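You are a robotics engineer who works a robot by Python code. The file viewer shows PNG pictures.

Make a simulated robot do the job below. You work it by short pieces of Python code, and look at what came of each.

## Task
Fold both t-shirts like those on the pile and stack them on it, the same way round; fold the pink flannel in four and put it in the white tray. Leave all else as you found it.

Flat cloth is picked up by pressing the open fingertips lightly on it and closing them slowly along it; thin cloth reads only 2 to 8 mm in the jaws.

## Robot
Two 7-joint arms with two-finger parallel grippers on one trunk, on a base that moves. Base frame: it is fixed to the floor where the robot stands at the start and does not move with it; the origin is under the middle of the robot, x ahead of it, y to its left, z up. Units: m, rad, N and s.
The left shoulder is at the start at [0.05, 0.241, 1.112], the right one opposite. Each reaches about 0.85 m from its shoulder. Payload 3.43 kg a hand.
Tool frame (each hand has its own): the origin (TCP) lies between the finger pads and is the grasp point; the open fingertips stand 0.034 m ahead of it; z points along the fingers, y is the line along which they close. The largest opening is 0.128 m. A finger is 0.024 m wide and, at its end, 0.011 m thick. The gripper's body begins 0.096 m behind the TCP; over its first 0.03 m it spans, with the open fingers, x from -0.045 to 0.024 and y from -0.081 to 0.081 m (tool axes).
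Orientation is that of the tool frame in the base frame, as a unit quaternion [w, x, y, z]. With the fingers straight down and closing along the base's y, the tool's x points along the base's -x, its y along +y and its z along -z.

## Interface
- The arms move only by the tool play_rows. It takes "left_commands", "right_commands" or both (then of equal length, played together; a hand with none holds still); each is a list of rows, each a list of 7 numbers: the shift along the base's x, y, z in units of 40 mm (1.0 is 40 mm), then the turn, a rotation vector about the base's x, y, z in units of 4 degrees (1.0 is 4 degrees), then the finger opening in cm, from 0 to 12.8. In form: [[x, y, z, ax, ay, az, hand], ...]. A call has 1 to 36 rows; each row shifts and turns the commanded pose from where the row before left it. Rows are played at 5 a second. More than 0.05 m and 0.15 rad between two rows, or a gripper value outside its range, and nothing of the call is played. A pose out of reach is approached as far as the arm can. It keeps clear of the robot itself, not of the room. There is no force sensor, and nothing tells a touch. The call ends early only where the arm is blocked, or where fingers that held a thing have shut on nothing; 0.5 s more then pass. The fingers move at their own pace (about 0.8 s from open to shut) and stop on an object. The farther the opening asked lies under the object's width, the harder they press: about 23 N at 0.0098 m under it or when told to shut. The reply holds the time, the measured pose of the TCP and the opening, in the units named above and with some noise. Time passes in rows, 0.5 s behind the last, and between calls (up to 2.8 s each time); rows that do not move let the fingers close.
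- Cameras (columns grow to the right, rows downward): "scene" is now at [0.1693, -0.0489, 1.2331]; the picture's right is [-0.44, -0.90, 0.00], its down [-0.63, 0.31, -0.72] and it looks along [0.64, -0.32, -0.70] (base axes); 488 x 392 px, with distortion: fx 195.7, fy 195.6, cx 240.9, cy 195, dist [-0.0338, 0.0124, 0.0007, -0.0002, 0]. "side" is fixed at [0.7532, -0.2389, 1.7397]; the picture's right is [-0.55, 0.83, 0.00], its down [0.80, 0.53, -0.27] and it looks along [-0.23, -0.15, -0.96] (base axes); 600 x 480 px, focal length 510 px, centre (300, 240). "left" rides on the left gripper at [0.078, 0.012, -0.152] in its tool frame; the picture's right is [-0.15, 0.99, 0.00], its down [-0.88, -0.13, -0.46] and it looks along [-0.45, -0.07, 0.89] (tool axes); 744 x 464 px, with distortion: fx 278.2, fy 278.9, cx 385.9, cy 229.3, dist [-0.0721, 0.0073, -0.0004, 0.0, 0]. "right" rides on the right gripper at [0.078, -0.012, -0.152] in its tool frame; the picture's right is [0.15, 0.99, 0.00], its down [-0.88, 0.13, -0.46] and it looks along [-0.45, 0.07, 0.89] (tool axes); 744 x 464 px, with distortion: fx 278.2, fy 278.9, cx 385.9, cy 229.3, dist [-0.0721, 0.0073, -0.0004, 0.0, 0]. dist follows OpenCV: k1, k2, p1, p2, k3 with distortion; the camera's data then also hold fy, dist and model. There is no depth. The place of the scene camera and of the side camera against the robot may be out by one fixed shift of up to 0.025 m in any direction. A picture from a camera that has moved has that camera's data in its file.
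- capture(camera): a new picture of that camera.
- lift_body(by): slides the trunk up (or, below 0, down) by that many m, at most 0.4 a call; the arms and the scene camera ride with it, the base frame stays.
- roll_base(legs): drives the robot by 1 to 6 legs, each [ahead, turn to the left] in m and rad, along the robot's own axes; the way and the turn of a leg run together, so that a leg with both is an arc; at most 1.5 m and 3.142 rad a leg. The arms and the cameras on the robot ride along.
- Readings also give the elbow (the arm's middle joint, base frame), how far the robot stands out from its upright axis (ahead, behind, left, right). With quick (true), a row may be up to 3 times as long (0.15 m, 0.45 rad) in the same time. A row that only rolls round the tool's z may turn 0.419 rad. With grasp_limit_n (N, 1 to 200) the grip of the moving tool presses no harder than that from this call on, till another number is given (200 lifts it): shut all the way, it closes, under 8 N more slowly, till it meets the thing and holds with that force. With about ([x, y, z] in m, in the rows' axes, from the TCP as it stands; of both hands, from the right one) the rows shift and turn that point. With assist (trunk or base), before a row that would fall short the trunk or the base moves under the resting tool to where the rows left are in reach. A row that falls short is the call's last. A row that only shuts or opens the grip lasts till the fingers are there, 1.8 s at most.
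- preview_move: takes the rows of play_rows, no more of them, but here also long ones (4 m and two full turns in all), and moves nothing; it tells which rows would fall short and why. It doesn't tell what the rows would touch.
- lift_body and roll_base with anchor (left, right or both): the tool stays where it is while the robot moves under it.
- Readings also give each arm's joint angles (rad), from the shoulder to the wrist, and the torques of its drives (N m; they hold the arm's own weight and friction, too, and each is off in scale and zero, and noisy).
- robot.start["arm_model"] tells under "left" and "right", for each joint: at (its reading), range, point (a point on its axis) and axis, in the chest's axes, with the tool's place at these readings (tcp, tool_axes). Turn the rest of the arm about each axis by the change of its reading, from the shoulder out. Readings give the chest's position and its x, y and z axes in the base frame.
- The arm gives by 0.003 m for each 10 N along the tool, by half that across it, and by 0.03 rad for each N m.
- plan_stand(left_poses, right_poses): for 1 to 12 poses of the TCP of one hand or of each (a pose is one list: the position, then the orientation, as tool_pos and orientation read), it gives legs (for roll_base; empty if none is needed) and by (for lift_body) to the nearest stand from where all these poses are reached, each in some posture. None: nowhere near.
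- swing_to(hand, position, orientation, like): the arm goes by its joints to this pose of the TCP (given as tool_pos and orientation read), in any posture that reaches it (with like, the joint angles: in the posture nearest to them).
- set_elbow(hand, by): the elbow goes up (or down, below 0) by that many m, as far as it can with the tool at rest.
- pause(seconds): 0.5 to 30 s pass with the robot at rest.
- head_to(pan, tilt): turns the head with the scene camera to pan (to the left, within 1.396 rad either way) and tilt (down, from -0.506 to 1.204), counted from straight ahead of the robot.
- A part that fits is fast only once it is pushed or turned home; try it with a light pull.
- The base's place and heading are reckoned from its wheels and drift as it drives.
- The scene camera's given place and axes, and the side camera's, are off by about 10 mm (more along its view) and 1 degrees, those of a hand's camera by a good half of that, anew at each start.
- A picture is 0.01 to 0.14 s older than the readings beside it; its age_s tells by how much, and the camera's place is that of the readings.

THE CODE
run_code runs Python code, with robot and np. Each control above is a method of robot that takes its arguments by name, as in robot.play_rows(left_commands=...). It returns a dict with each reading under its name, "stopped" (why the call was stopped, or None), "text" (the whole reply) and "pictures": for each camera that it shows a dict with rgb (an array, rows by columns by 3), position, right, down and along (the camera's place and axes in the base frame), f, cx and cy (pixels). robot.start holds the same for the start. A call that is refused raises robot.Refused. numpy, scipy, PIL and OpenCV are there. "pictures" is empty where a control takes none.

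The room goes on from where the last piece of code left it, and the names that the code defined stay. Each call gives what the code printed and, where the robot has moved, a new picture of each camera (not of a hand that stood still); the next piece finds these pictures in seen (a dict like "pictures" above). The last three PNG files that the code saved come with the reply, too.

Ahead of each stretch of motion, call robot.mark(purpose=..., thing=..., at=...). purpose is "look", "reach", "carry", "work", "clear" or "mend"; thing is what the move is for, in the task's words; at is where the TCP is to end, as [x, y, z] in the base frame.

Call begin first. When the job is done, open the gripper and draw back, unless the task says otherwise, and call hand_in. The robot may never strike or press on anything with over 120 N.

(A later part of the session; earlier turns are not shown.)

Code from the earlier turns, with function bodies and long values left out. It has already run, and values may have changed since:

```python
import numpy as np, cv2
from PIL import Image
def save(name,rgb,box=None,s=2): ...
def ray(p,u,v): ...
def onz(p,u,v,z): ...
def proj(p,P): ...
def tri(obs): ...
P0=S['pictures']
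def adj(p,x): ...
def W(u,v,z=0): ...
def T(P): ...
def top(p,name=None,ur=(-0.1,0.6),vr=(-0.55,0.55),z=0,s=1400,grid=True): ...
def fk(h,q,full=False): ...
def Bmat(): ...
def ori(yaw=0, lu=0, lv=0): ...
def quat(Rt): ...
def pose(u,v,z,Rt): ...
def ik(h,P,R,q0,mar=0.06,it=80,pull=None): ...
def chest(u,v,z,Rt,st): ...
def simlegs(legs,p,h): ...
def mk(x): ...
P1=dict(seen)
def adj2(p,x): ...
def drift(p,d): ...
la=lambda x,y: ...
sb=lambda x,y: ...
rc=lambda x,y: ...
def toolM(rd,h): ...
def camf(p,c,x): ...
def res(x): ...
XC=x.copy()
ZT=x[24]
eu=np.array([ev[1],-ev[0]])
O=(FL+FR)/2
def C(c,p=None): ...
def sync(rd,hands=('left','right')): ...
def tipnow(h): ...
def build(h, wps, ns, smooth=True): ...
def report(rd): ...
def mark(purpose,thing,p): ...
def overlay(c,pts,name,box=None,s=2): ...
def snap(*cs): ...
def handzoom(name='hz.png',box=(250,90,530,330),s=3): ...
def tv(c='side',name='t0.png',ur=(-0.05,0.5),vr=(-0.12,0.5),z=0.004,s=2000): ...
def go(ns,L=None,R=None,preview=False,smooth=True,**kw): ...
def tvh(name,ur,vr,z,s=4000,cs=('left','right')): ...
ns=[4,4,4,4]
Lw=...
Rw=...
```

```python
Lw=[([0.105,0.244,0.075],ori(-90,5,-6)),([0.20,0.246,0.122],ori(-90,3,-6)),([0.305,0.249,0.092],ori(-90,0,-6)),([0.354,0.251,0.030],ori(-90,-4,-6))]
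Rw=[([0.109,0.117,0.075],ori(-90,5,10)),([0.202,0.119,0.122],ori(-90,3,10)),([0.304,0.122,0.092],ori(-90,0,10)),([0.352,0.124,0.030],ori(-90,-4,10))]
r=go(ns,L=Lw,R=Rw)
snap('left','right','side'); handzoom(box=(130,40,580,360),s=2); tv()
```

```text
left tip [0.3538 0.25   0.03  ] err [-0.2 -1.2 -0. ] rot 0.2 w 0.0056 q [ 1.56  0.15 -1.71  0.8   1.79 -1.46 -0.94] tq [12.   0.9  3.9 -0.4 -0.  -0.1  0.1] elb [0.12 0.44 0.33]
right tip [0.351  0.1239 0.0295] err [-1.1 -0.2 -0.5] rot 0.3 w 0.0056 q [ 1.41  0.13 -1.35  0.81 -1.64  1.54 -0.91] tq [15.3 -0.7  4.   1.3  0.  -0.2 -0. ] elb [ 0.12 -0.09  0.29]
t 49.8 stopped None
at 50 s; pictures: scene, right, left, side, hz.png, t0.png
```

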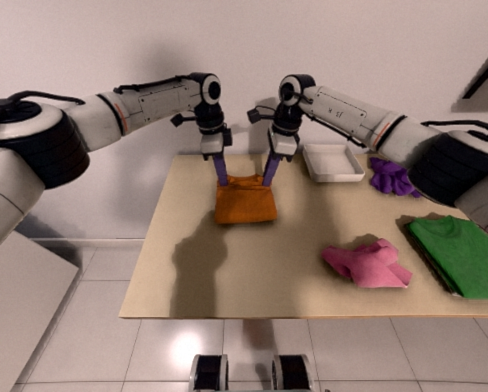

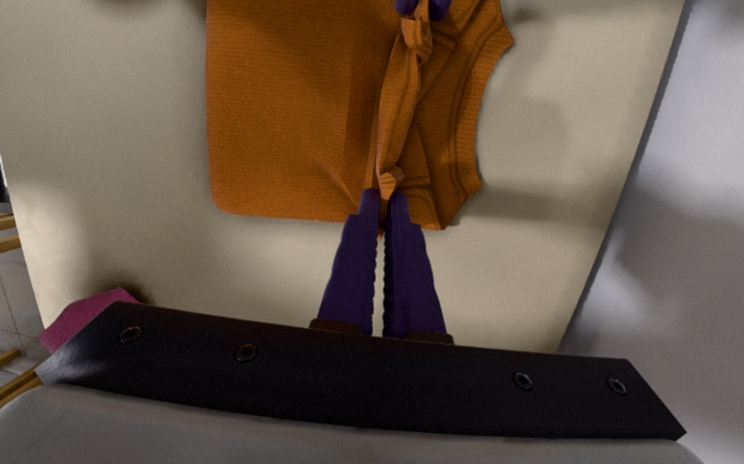

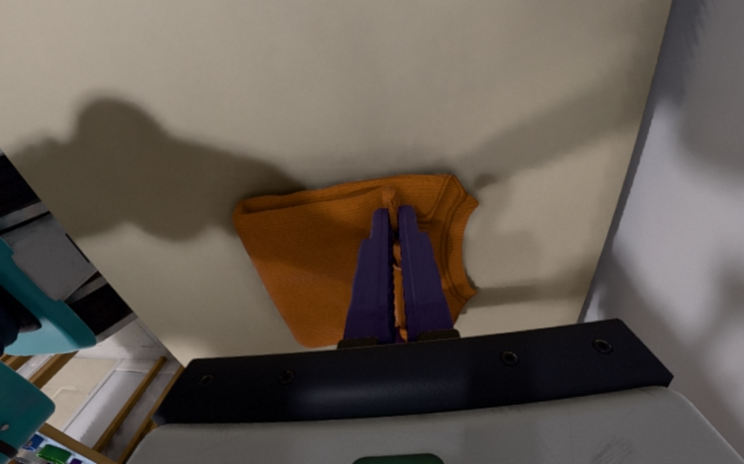

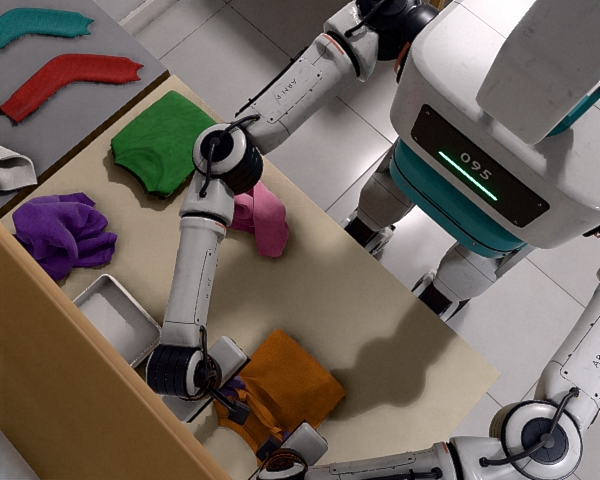

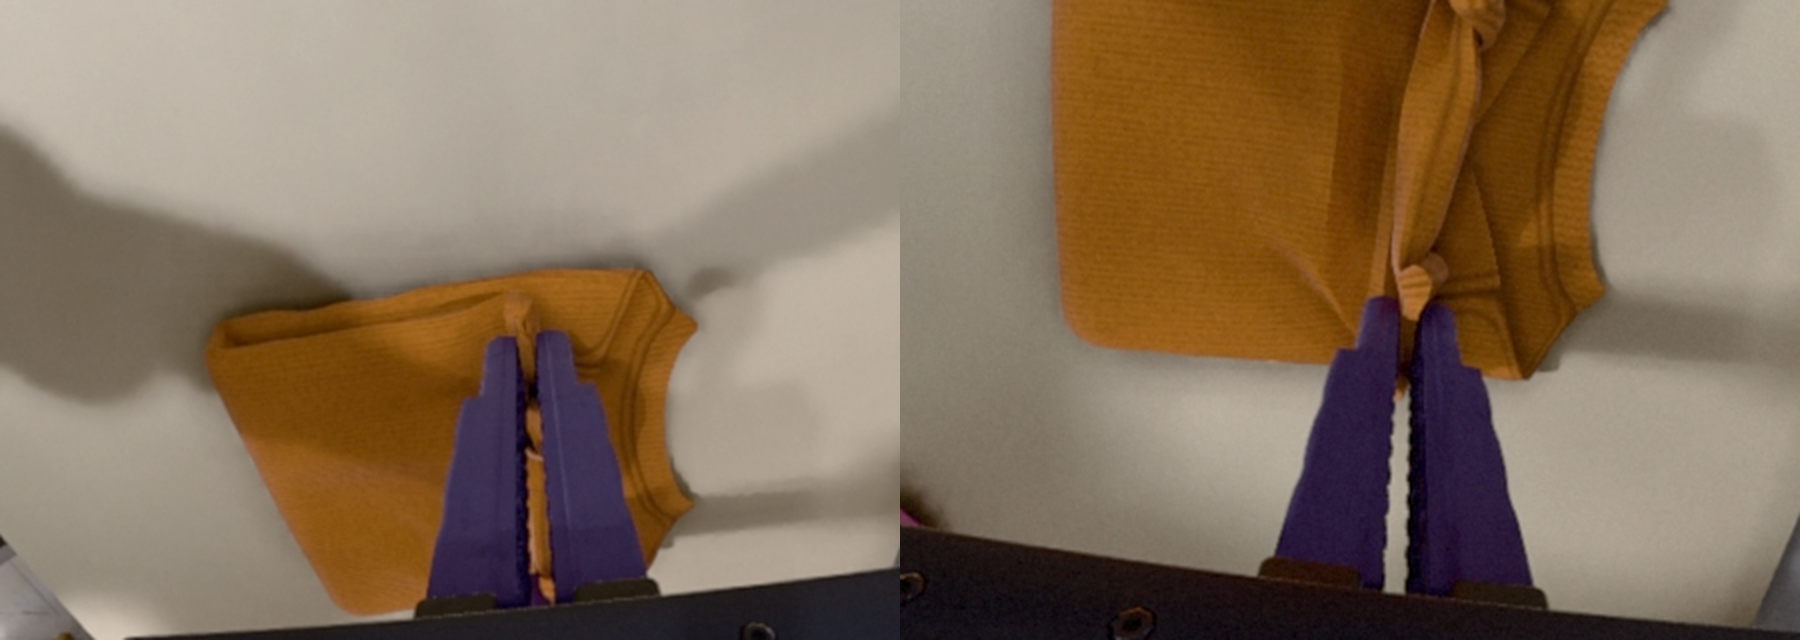

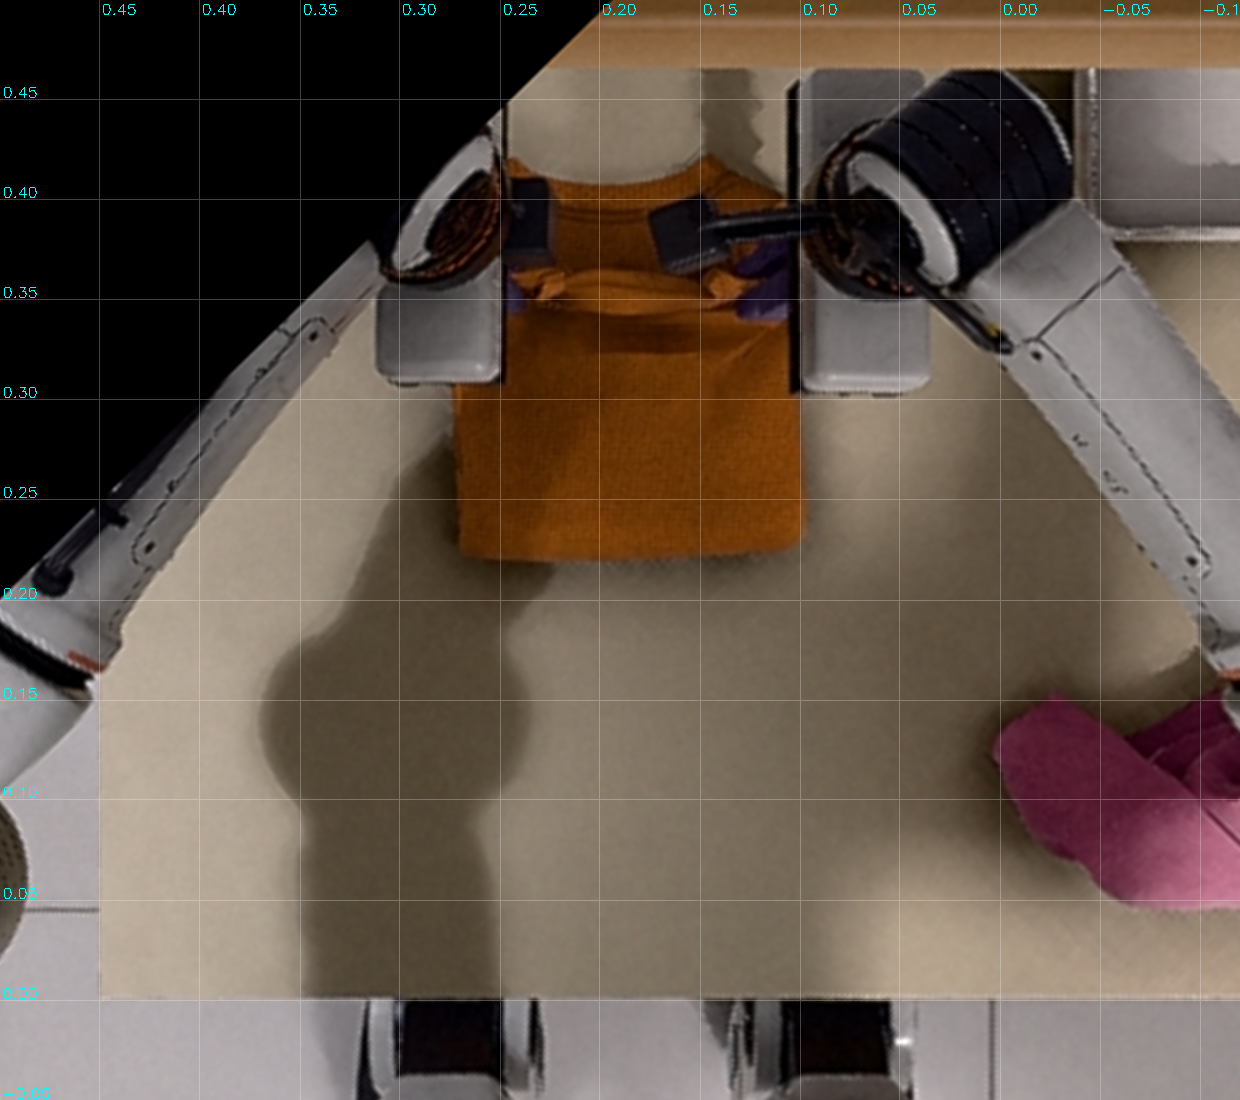

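```python
mark('clear','orange t-shirt, hem',[0.22,0.17,0.09])
r=go([3,3,3,3,6],L=[([0.358,0.251,0.031],ori(-90,2,-6),0.032),([0.378,0.251,0.032],ori(-90,11,-6)),([0.412,0.251,0.033],ori(-90,17,-6)),([0.385,0.275,0.085],ori(-85,14,-8)),([0.22,0.40,0.15],ori(-55,5,-5),0.04)],
 R=[([0.356,0.124,0.031],ori(-90,2,10),0.032),([0.376,0.124,0.032],ori(-90,11,10)),([0.410,0.124,0.033],ori(-90,17,10)),([0.38,0.125,0.085],ori(-90,14,10)),([0.235,0.165,0.08],ori(-90,8,4),0.04)])
snap('left','right','side'); tv()
```

```text
left tip [0.2199 0.3995 0.15  ] err [-0.1 -0.6 -0. ] rot 0.2 w 0.0387 q [ 1.91  0.94 -1.74  1.88  1.78 -1.5  -0.03] tq [ 7.2 -0.6  5.4 -1.5  0.2 -0.2  0. ] elb [0.   0.65 0.4 ]
right tip [0.2345 0.1644 0.0798] err [-0.6 -0.7 -0.2] rot 0.2 w 0.0384 q [ 1.48  0.3  -1.43  1.67 -1.77  1.59 -0.22] tq [12.4 -0.6  6.2 -0.1 -0.1 -0.1 -0.1] elb [ 0.11 -0.14  0.31]
t 54.0 stopped None
at 54 s; pictures: scene, right, left, side, t0.png
```

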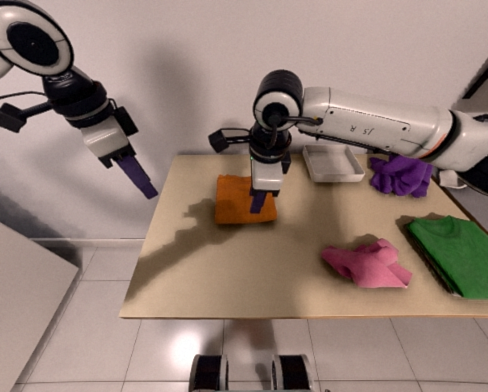

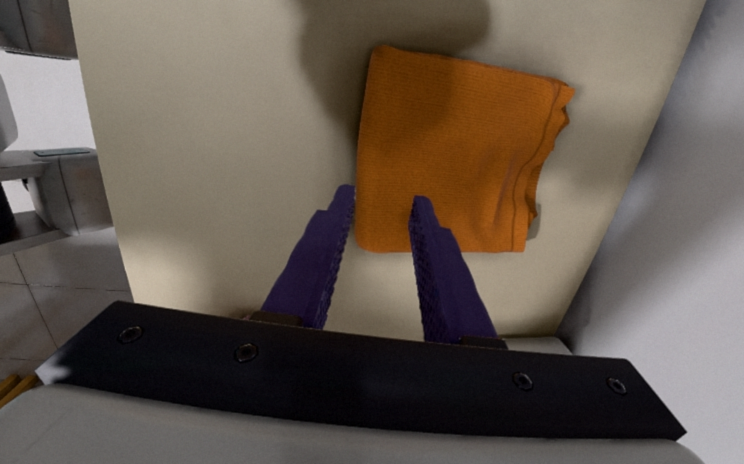

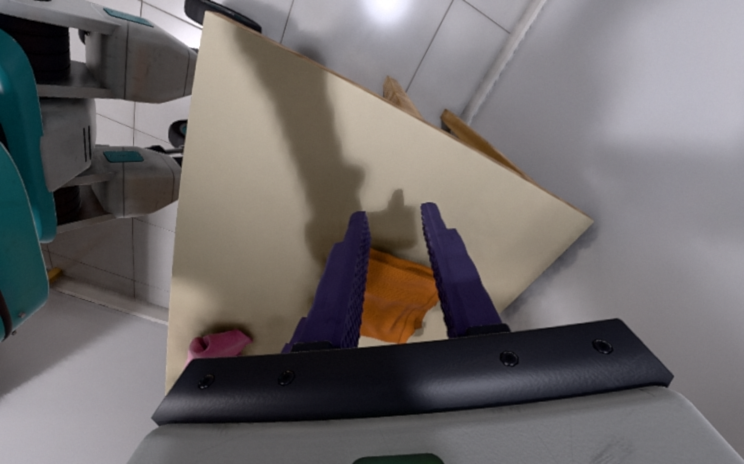

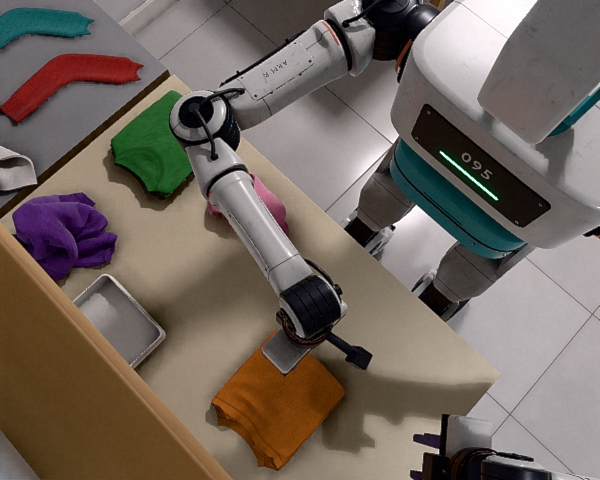

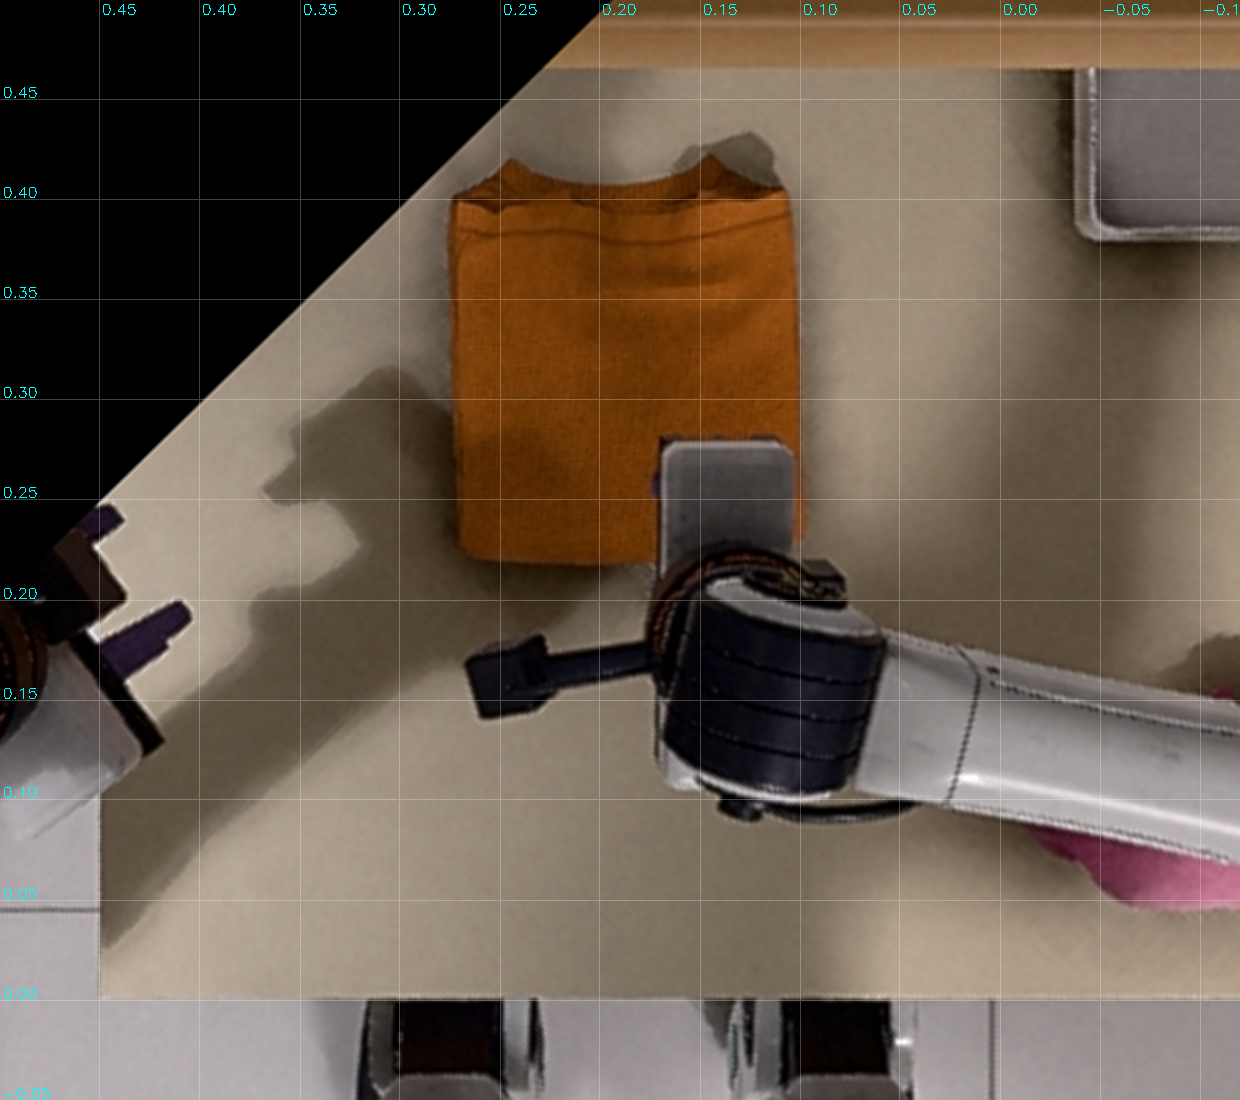

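```python
mark('reach','folded orange t-shirt, its fold',[0.234,0.187,0.004])
r=go([3,3],R=[([0.233,0.186,0.03],ori(-90,7,0),0.042),([0.234,0.187,0.004],)])
mark('work','folded orange t-shirt: pinch the fold',[0.252,0.187,0.004])
r=go([7,1,1],R=[([0.252,0.187,0.004],None,0.008),(None,None,0.0),None],smooth=False)
snap('left','right','side'); handzoom(box=(200,40,600,360),s=2)
```

```text
left tip [0.2195 0.3991 0.1504] err [-0.5 -1.   0.5] rot 0.3 w 0.0387 q [ 1.91  0.93 -1.74  1.87  1.78 -1.5  -0.03] tq [ 7.7 -0.3  5.1 -1.2 -0.1  0.1  0.1] elb [0.   0.65 0.4 ]
right tip [0.2334 0.1871 0.0076] err [-0.8  0.   3.6] rot 0.3 w 0.0412 q [ 1.39  0.17 -1.54  1.53 -1.87  1.53 -0.22] tq [ 9.5 -1.2  3.5 -0.1 -0.1 -0.6 -0.1] elb [ 0.12 -0.1   0.28]
t 55.4 stopped None
left tip [0.2193 0.3993 0.1504] err [-0.6 -0.9  0.5] rot 0.3 w 0.0387 q [ 1.91  0.93 -1.74  1.87  1.78 -1.5  -0.03] tq [ 7.5 -0.7  5.2 -1.2 -0.1 -0.   0.1] elb [0.   0.65 0.4 ]
right tip [0.2514 0.1879 0.0094] err [-0.8  0.8  5.4] rot 0.5 w 0.0043 q [ 1.4   0.15 -1.54  1.45 -1.86  1.52 -0.28] tq [ 9.1 -0.1  2.2 -0.8 -0.5 -0.2 -0.1] elb [ 0.12 -0.1   0.28]
t 58.1 stopped None
at 58 s; pictures: scene, right, side, hz.png
```

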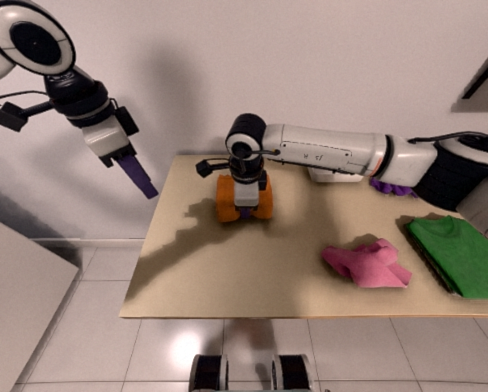

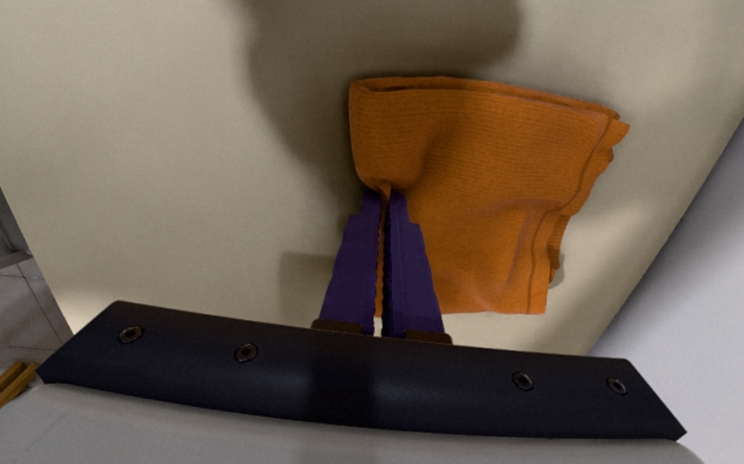

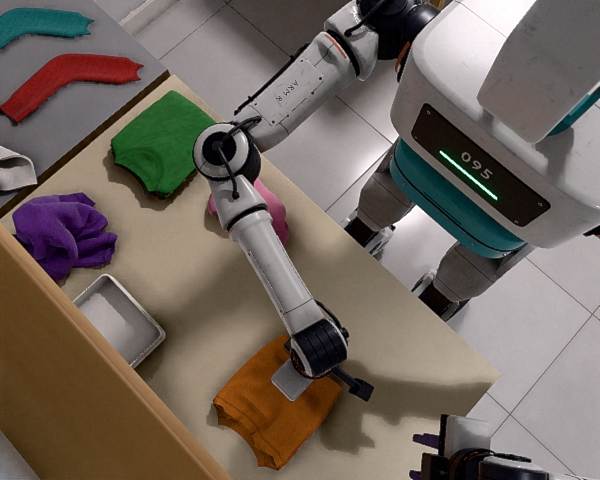

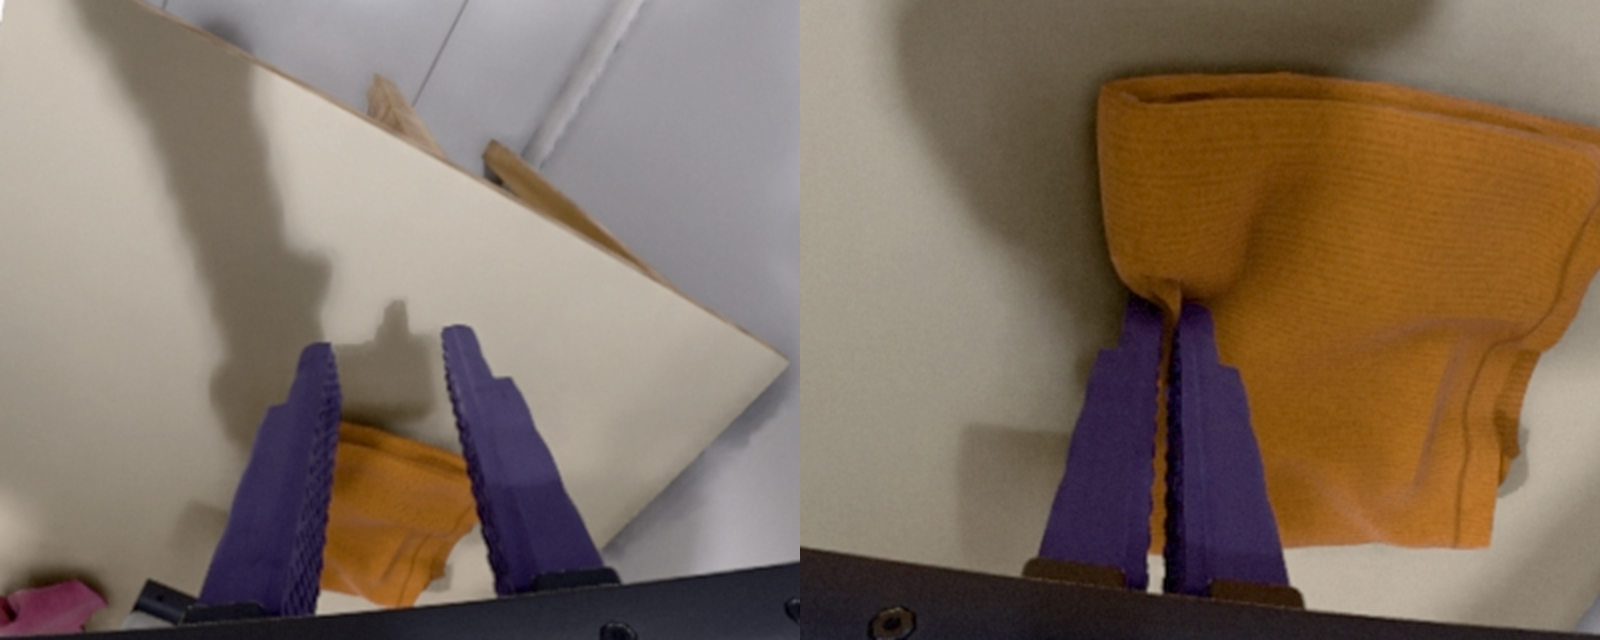

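```python
mark('carry','folded orange t-shirt to the pile',[0.24,-0.315,0.23])
r=go([4,4,4],R=[([0.262,0.187,0.07],ori(-90,12,0)),([0.295,0.187,0.155],ori(-90,8,0)),([0.29,0.17,0.235],ori(-95,2,0))])
snap('left','right','side','scene'); save('a.png',seen['scene']['rgb'],(150,20,370,240),s=4); handzoom(box=(200,40,600,360),s=2)
```

```text
left tip [0.2202 0.3993 0.1498] err [ 0.3 -0.8 -0.1] rot 0.3 w 0.0387 q [ 1.93  0.93 -1.76  1.87  1.79 -1.49 -0.03] tq [ 7.8 -0.7  5.5 -1.4  0.1 -0.2  0.1] elb [0.   0.65 0.4 ]
right tip [0.2889 0.1697 0.2347] err [-1.1 -0.3 -0.3] rot 0.2 w 0.0043 q [ 1.84  0.05 -1.42  1.03 -1.46  1.83 -0.47] tq [14.2  0.5  4.7 -1.4 -0.2  0.1 -0.1] elb [ 0.11 -0.07  0.42]
t 61.3 stopped None
at 63 s; pictures: scene, right, side, a.png, hz.png
```

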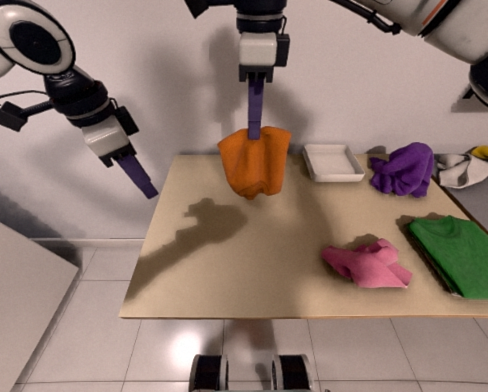

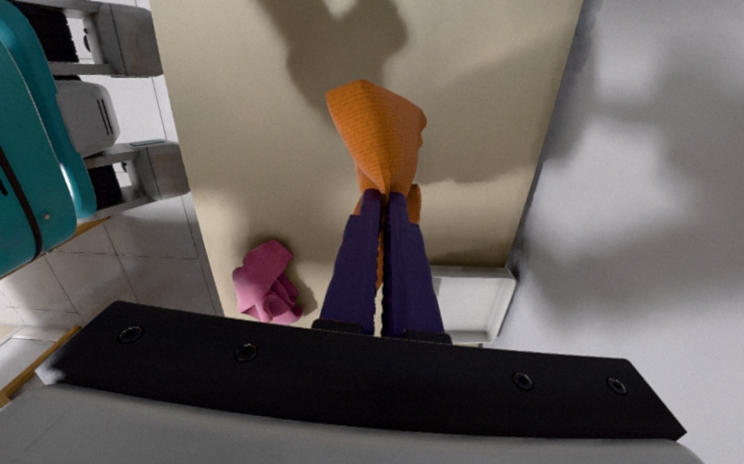

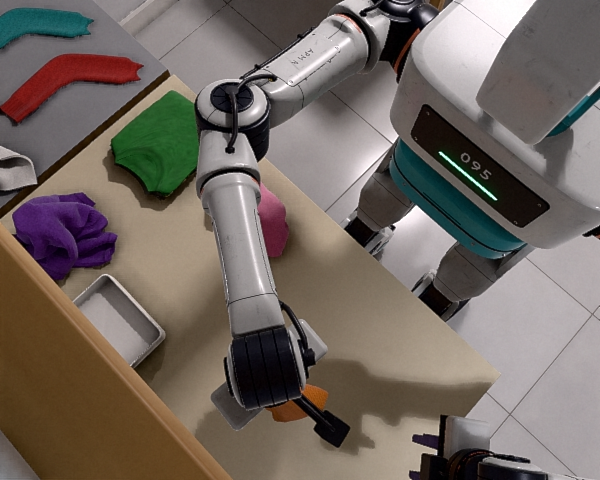

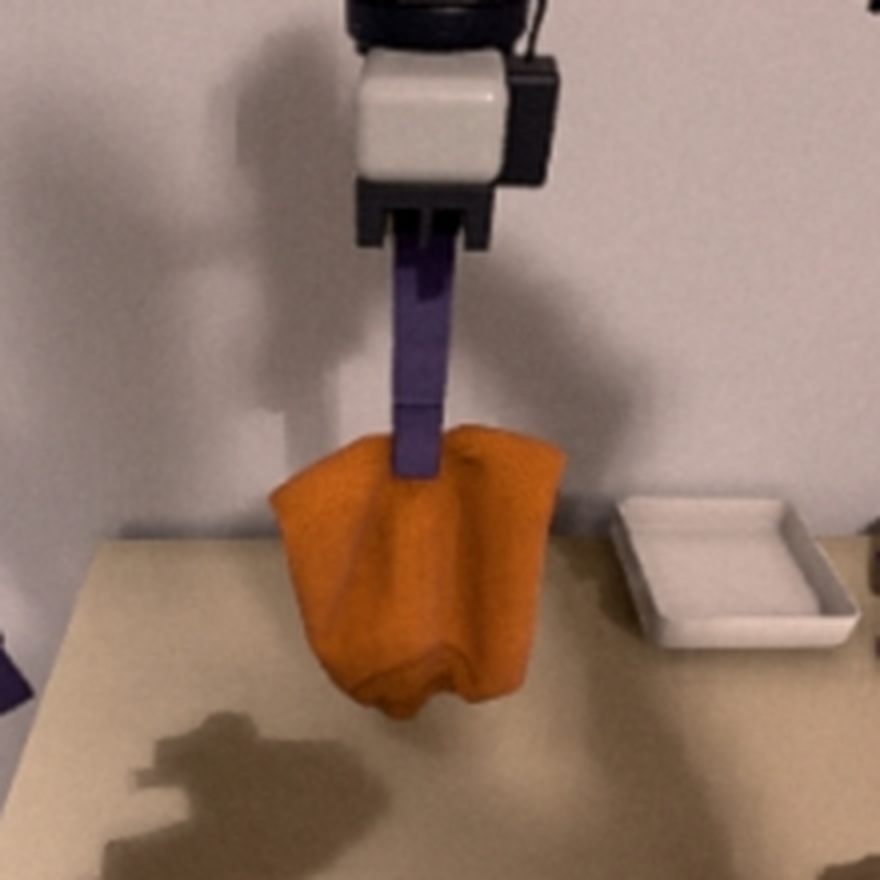

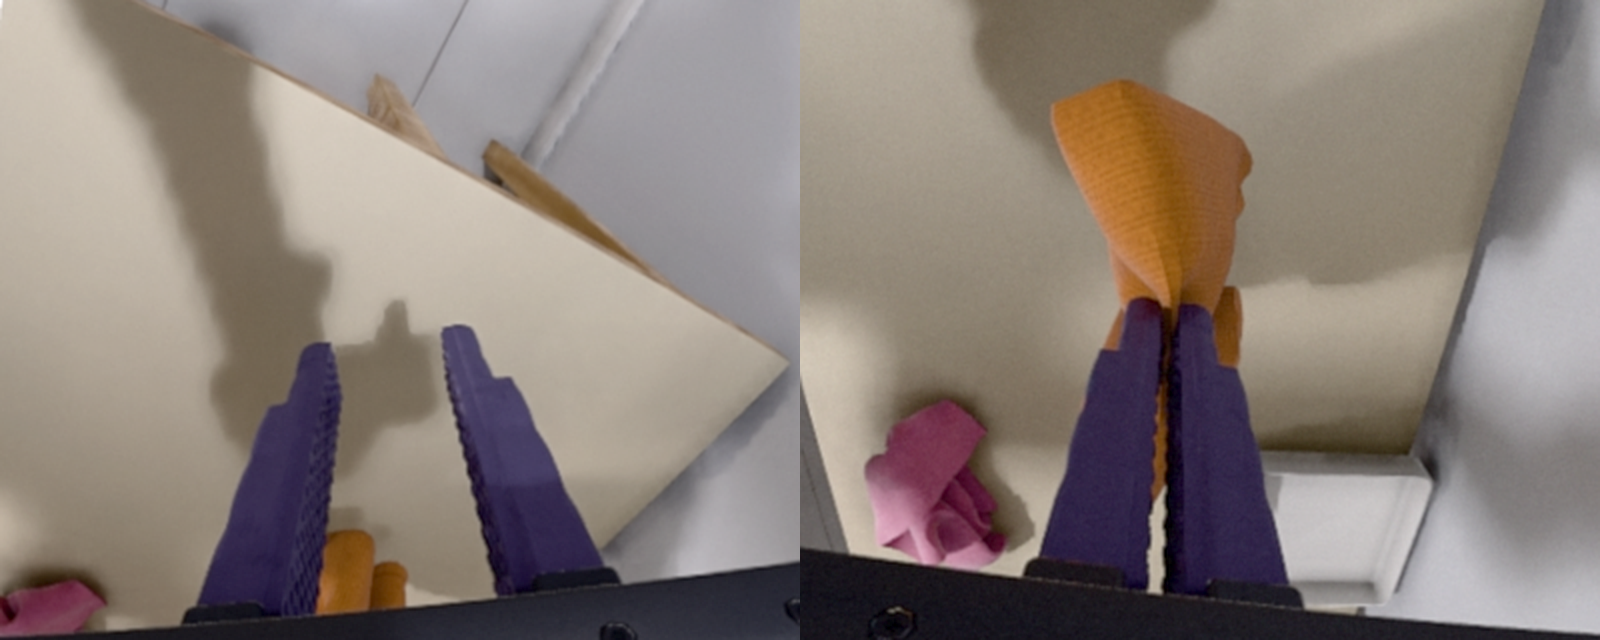

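```python
def onu(p,uu,vv,u0):
    o,d=ray(p,uu,vv); k=(u0-(o[:2]-O)@eu)/(d[:2]@eu); return T(o+k*d)
Sc0=drift(camf(P0['scene'],'scene',XC),XC[25:28])
print('back edge',T(onz(C('scene',P1['scene']),176,154.5,ZT)))
print('bracket',onu(Sc0,347,80,0.56).round(3),'shelf back corner',onu(Sc0,352,51,0.56).round(3),'front',[onu(Sc0,388,62,u).round(3) for u in(0.3,0.35,0.4)])
Rw=[([0.26,0.03,0.25],ori(-160,0,0)),([0.235,-0.17,0.255],ori(-235,0,0)),([0.225,-0.314,0.245],ori(-268,6,0))]
r=go([9,10,7],R=Rw)
snap('left','right','side','scene'); save('a.png',seen['scene']['rgb'],(300,40,488,310),s=4); handzoom(box=(200,40,600,360),s=2)
```

```text
back edge [0.53144709 0.44384078 0.        ]
bracket [ 0.56  -0.516  0.194] shelf back corner [ 0.56  -0.492  0.315] front [array([ 0.3  , -0.439,  0.32 ]), array([ 0.35 , -0.495,  0.308]), array([ 0.4  , -0.55 ,  0.297])]
left tip [0.2202 0.3994 0.1498] err [ 0.3 -0.7 -0.1] rot 0.3 w 0.0387 q [ 1.93  0.93 -1.76  1.87  1.79 -1.49 -0.03] tq [ 8.  -1.3  4.8 -1.4 -0.  -0.1  0.1] elb [0.   0.65 0.4 ]
right tip [ 0.2248 -0.3147  0.2448] err [-0.3 -0.6 -0.2] rot 0.2 w 0.004 q [ 2.16  1.22 -1.78  1.42 -1.44  1.84  1.74] tq [ 8.5 -6.8  5.3 -1.4 -0.2 -0.  -0.1] elb [-0.08 -0.35  0.4 ]
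t 68.3 stopped None
at 71 s; pictures: scene, right, side, a.png, hz.png
```

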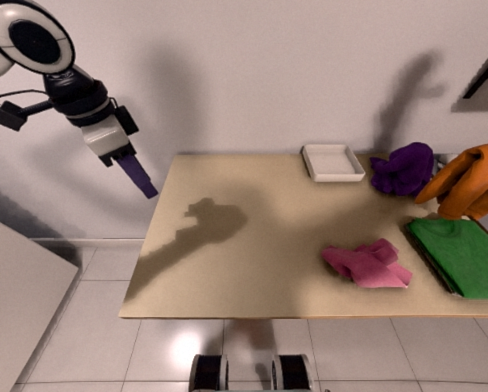

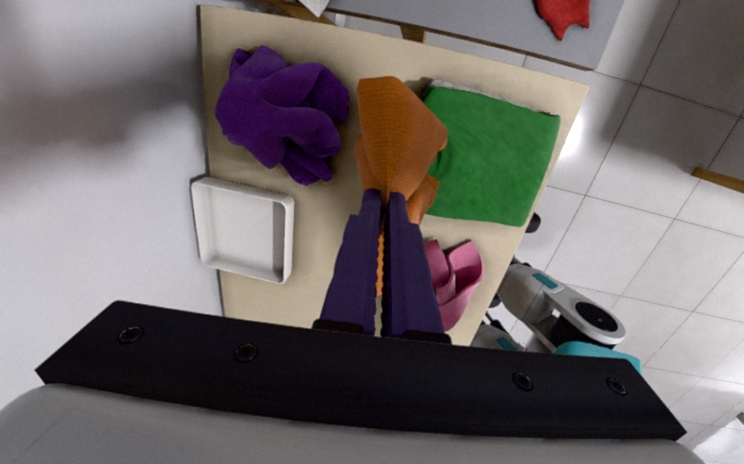

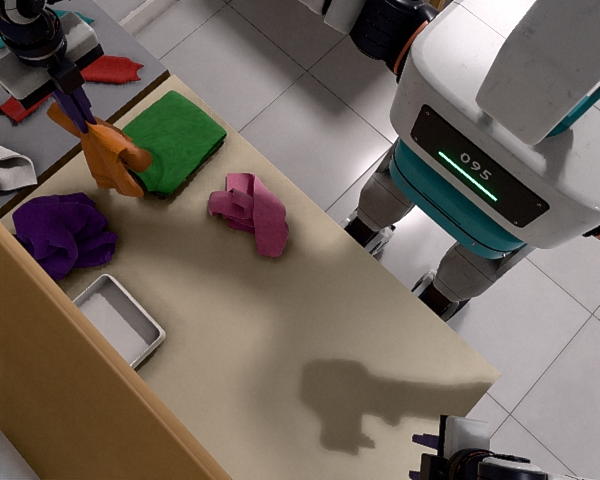

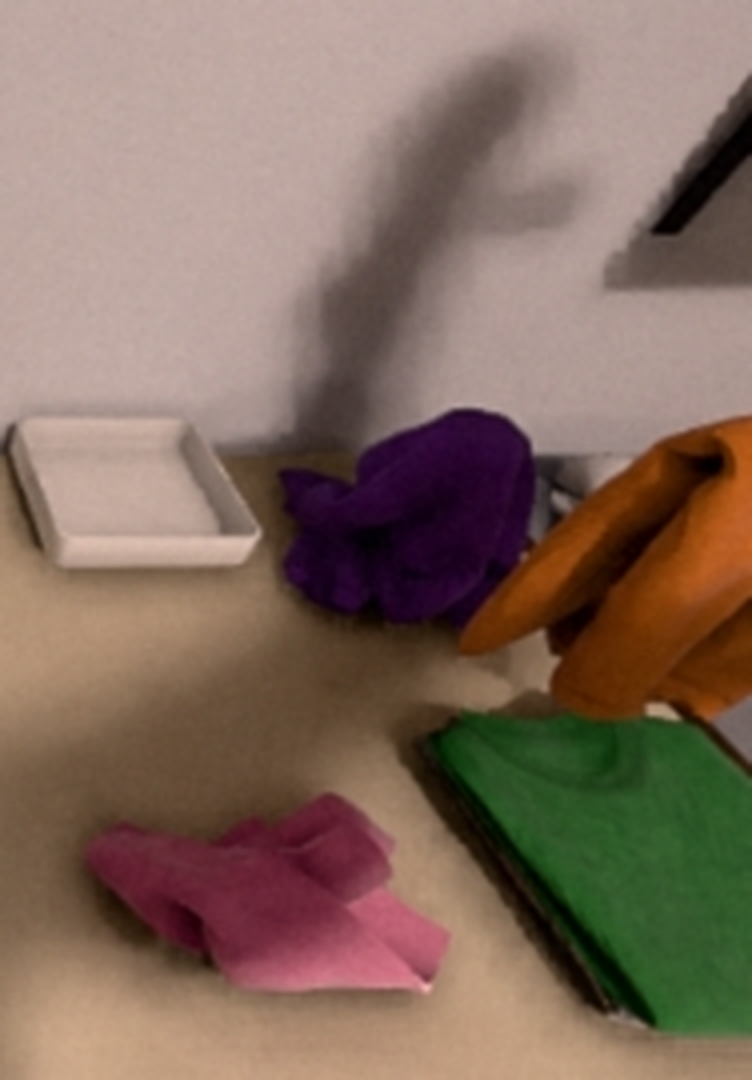

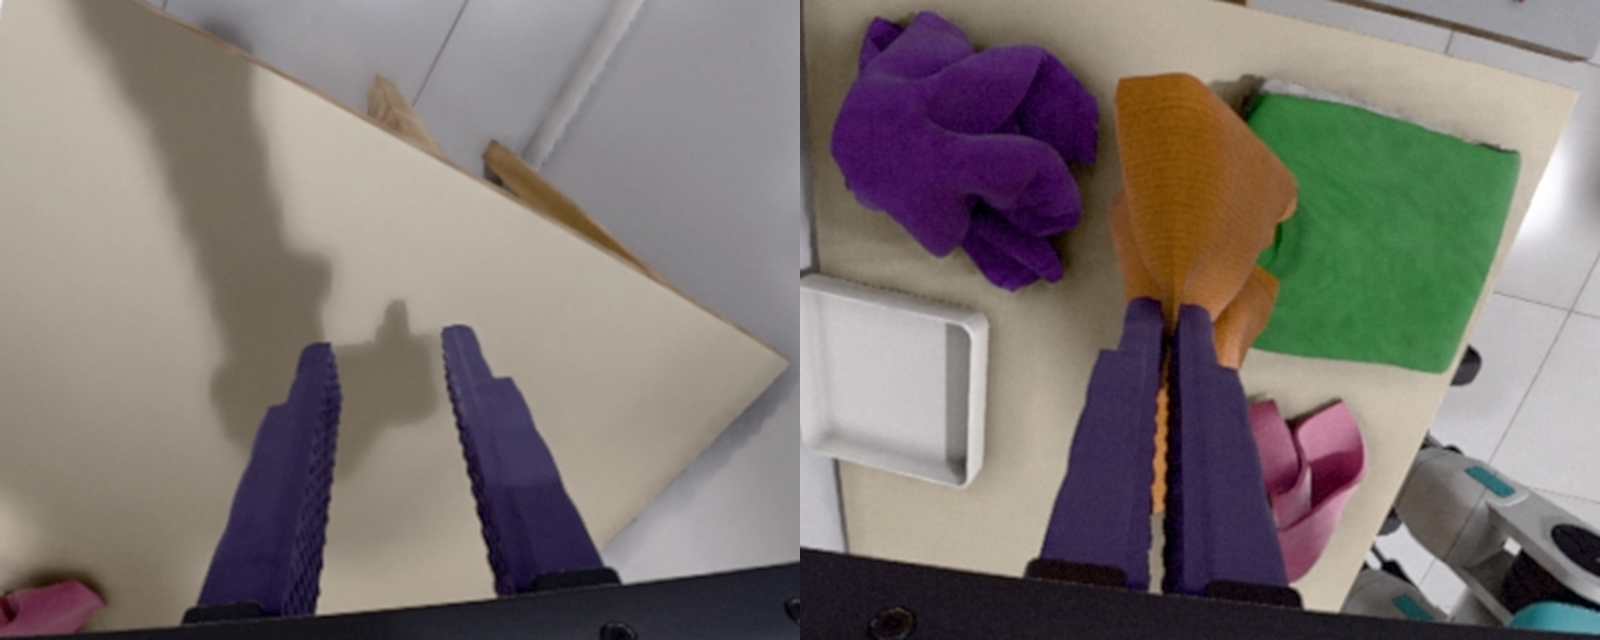

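```python
save('a.png',seen['side']['rgb'],(20,70,240,230),s=6)
save('b.png',seen['right']['rgb'],(330,50,480,260),s=5)
for n,a,b in [('collar half left shoulder',(140,196),(300+462/4,40+650/4)),('hem left',(150,160),(300+600/4,40+715/4))]:
    X,e=tri([(C('side'),*a),(C('scene'),*b)]); print(n,T(X).round(3),e)
```

```text
collar half left shoulder [ 0.238 -0.253  0.067] [0.0006, 0.0006]
hem left [ 0.177 -0.287  0.082] [0.001, 0.001]
at 71 s; pictures: a.png, b.png
```

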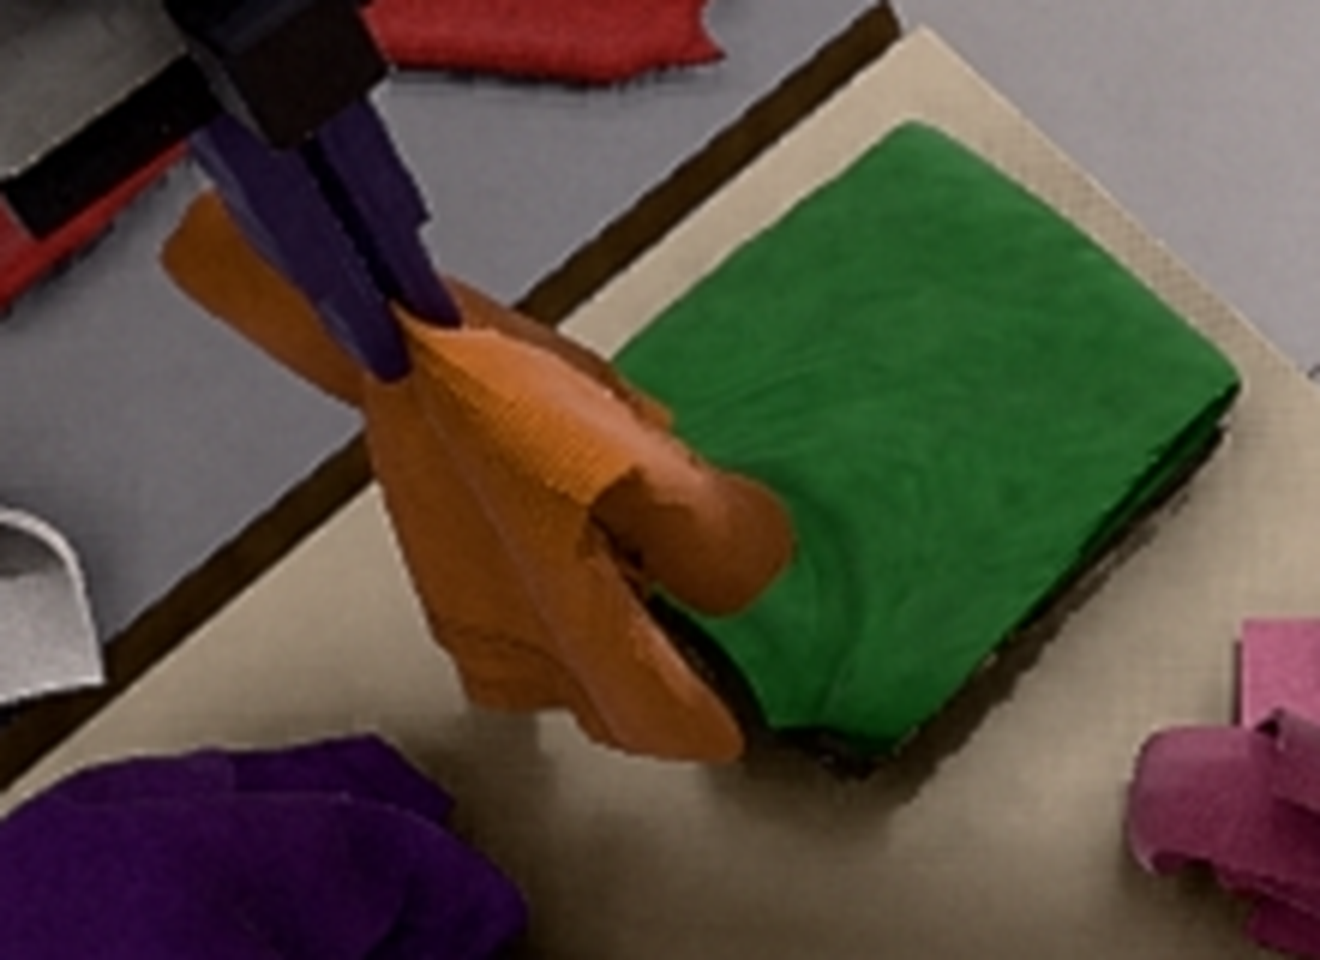

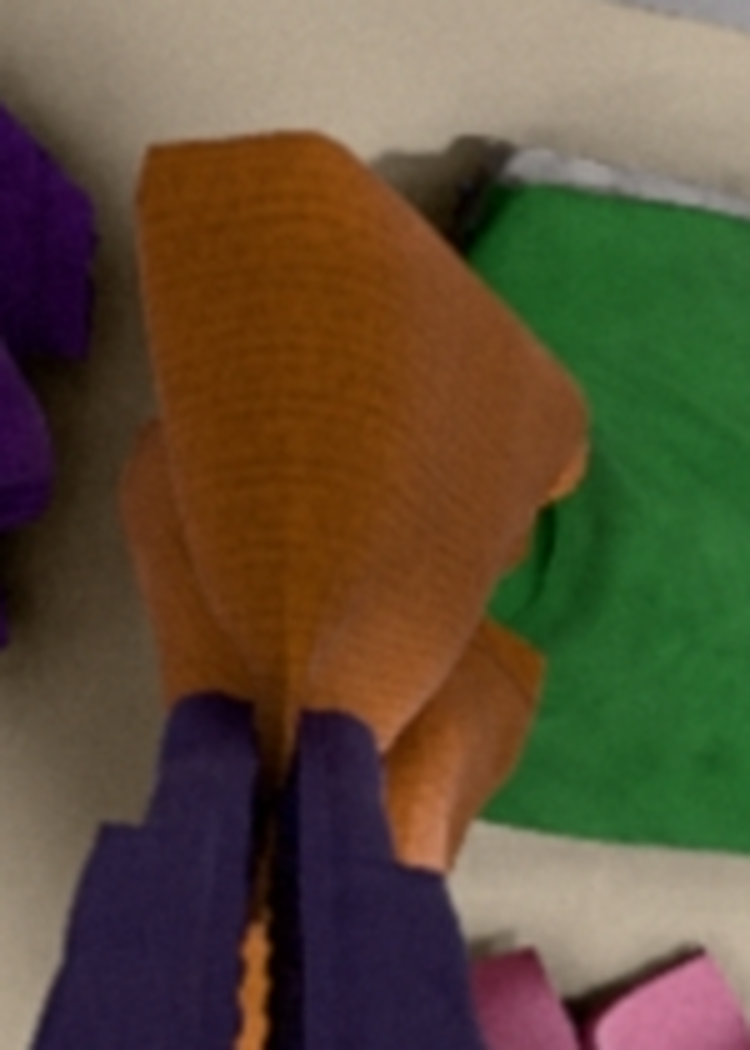

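```python
y=-267
mark('carry','folded orange t-shirt onto the pile',[0.052,-0.323,0.055])
Rw=[([0.255,-0.313,0.228],ori(y,14,0)),([0.238,-0.314,0.203],ori(y,22,0)),([0.185,-0.316,0.196],ori(y,28,0)),([0.128,-0.319,0.172],ori(y,34,0)),([0.083,-0.321,0.125],ori(y,40,0)),([0.060,-0.322,0.083],ori(y,44,0)),([0.053,-0.323,0.060],ori(y,46,0))]
r=go([3,3,3,3,3,3,3],R=Rw)
snap('right','side','scene'); save('a.png',seen['side']['rgb'],(60,40,280,230),s=6); save('b.png',seen['right']['rgb'],(130,40,530,340),s=3)
```

```text
left tip [0.2201 0.3993 0.1499] err [ 0.2 -0.8 -0. ] rot 0.3 w 0.0387 q [ 1.93  0.93 -1.76  1.87  1.79 -1.49 -0.03] tq [ 7.4 -0.8  4.9 -0.9 -0.  -0.   0.1] elb [0.   0.65 0.4 ]
right tip [ 0.0527 -0.3236  0.0602] err [-0.4 -0.5  0.1] rot 0.3 w 0.004 q [ 1.73  2.56 -1.96  2.35 -1.69  0.66  1.25] tq [-3.6 -1.4  4.6  2.  -0.  -0.8 -0. ] elb [-0.43 -0.25  0.29]
t 76.8 stopped None
at 79 s; pictures: scene, right, side, a.png, b.png
```

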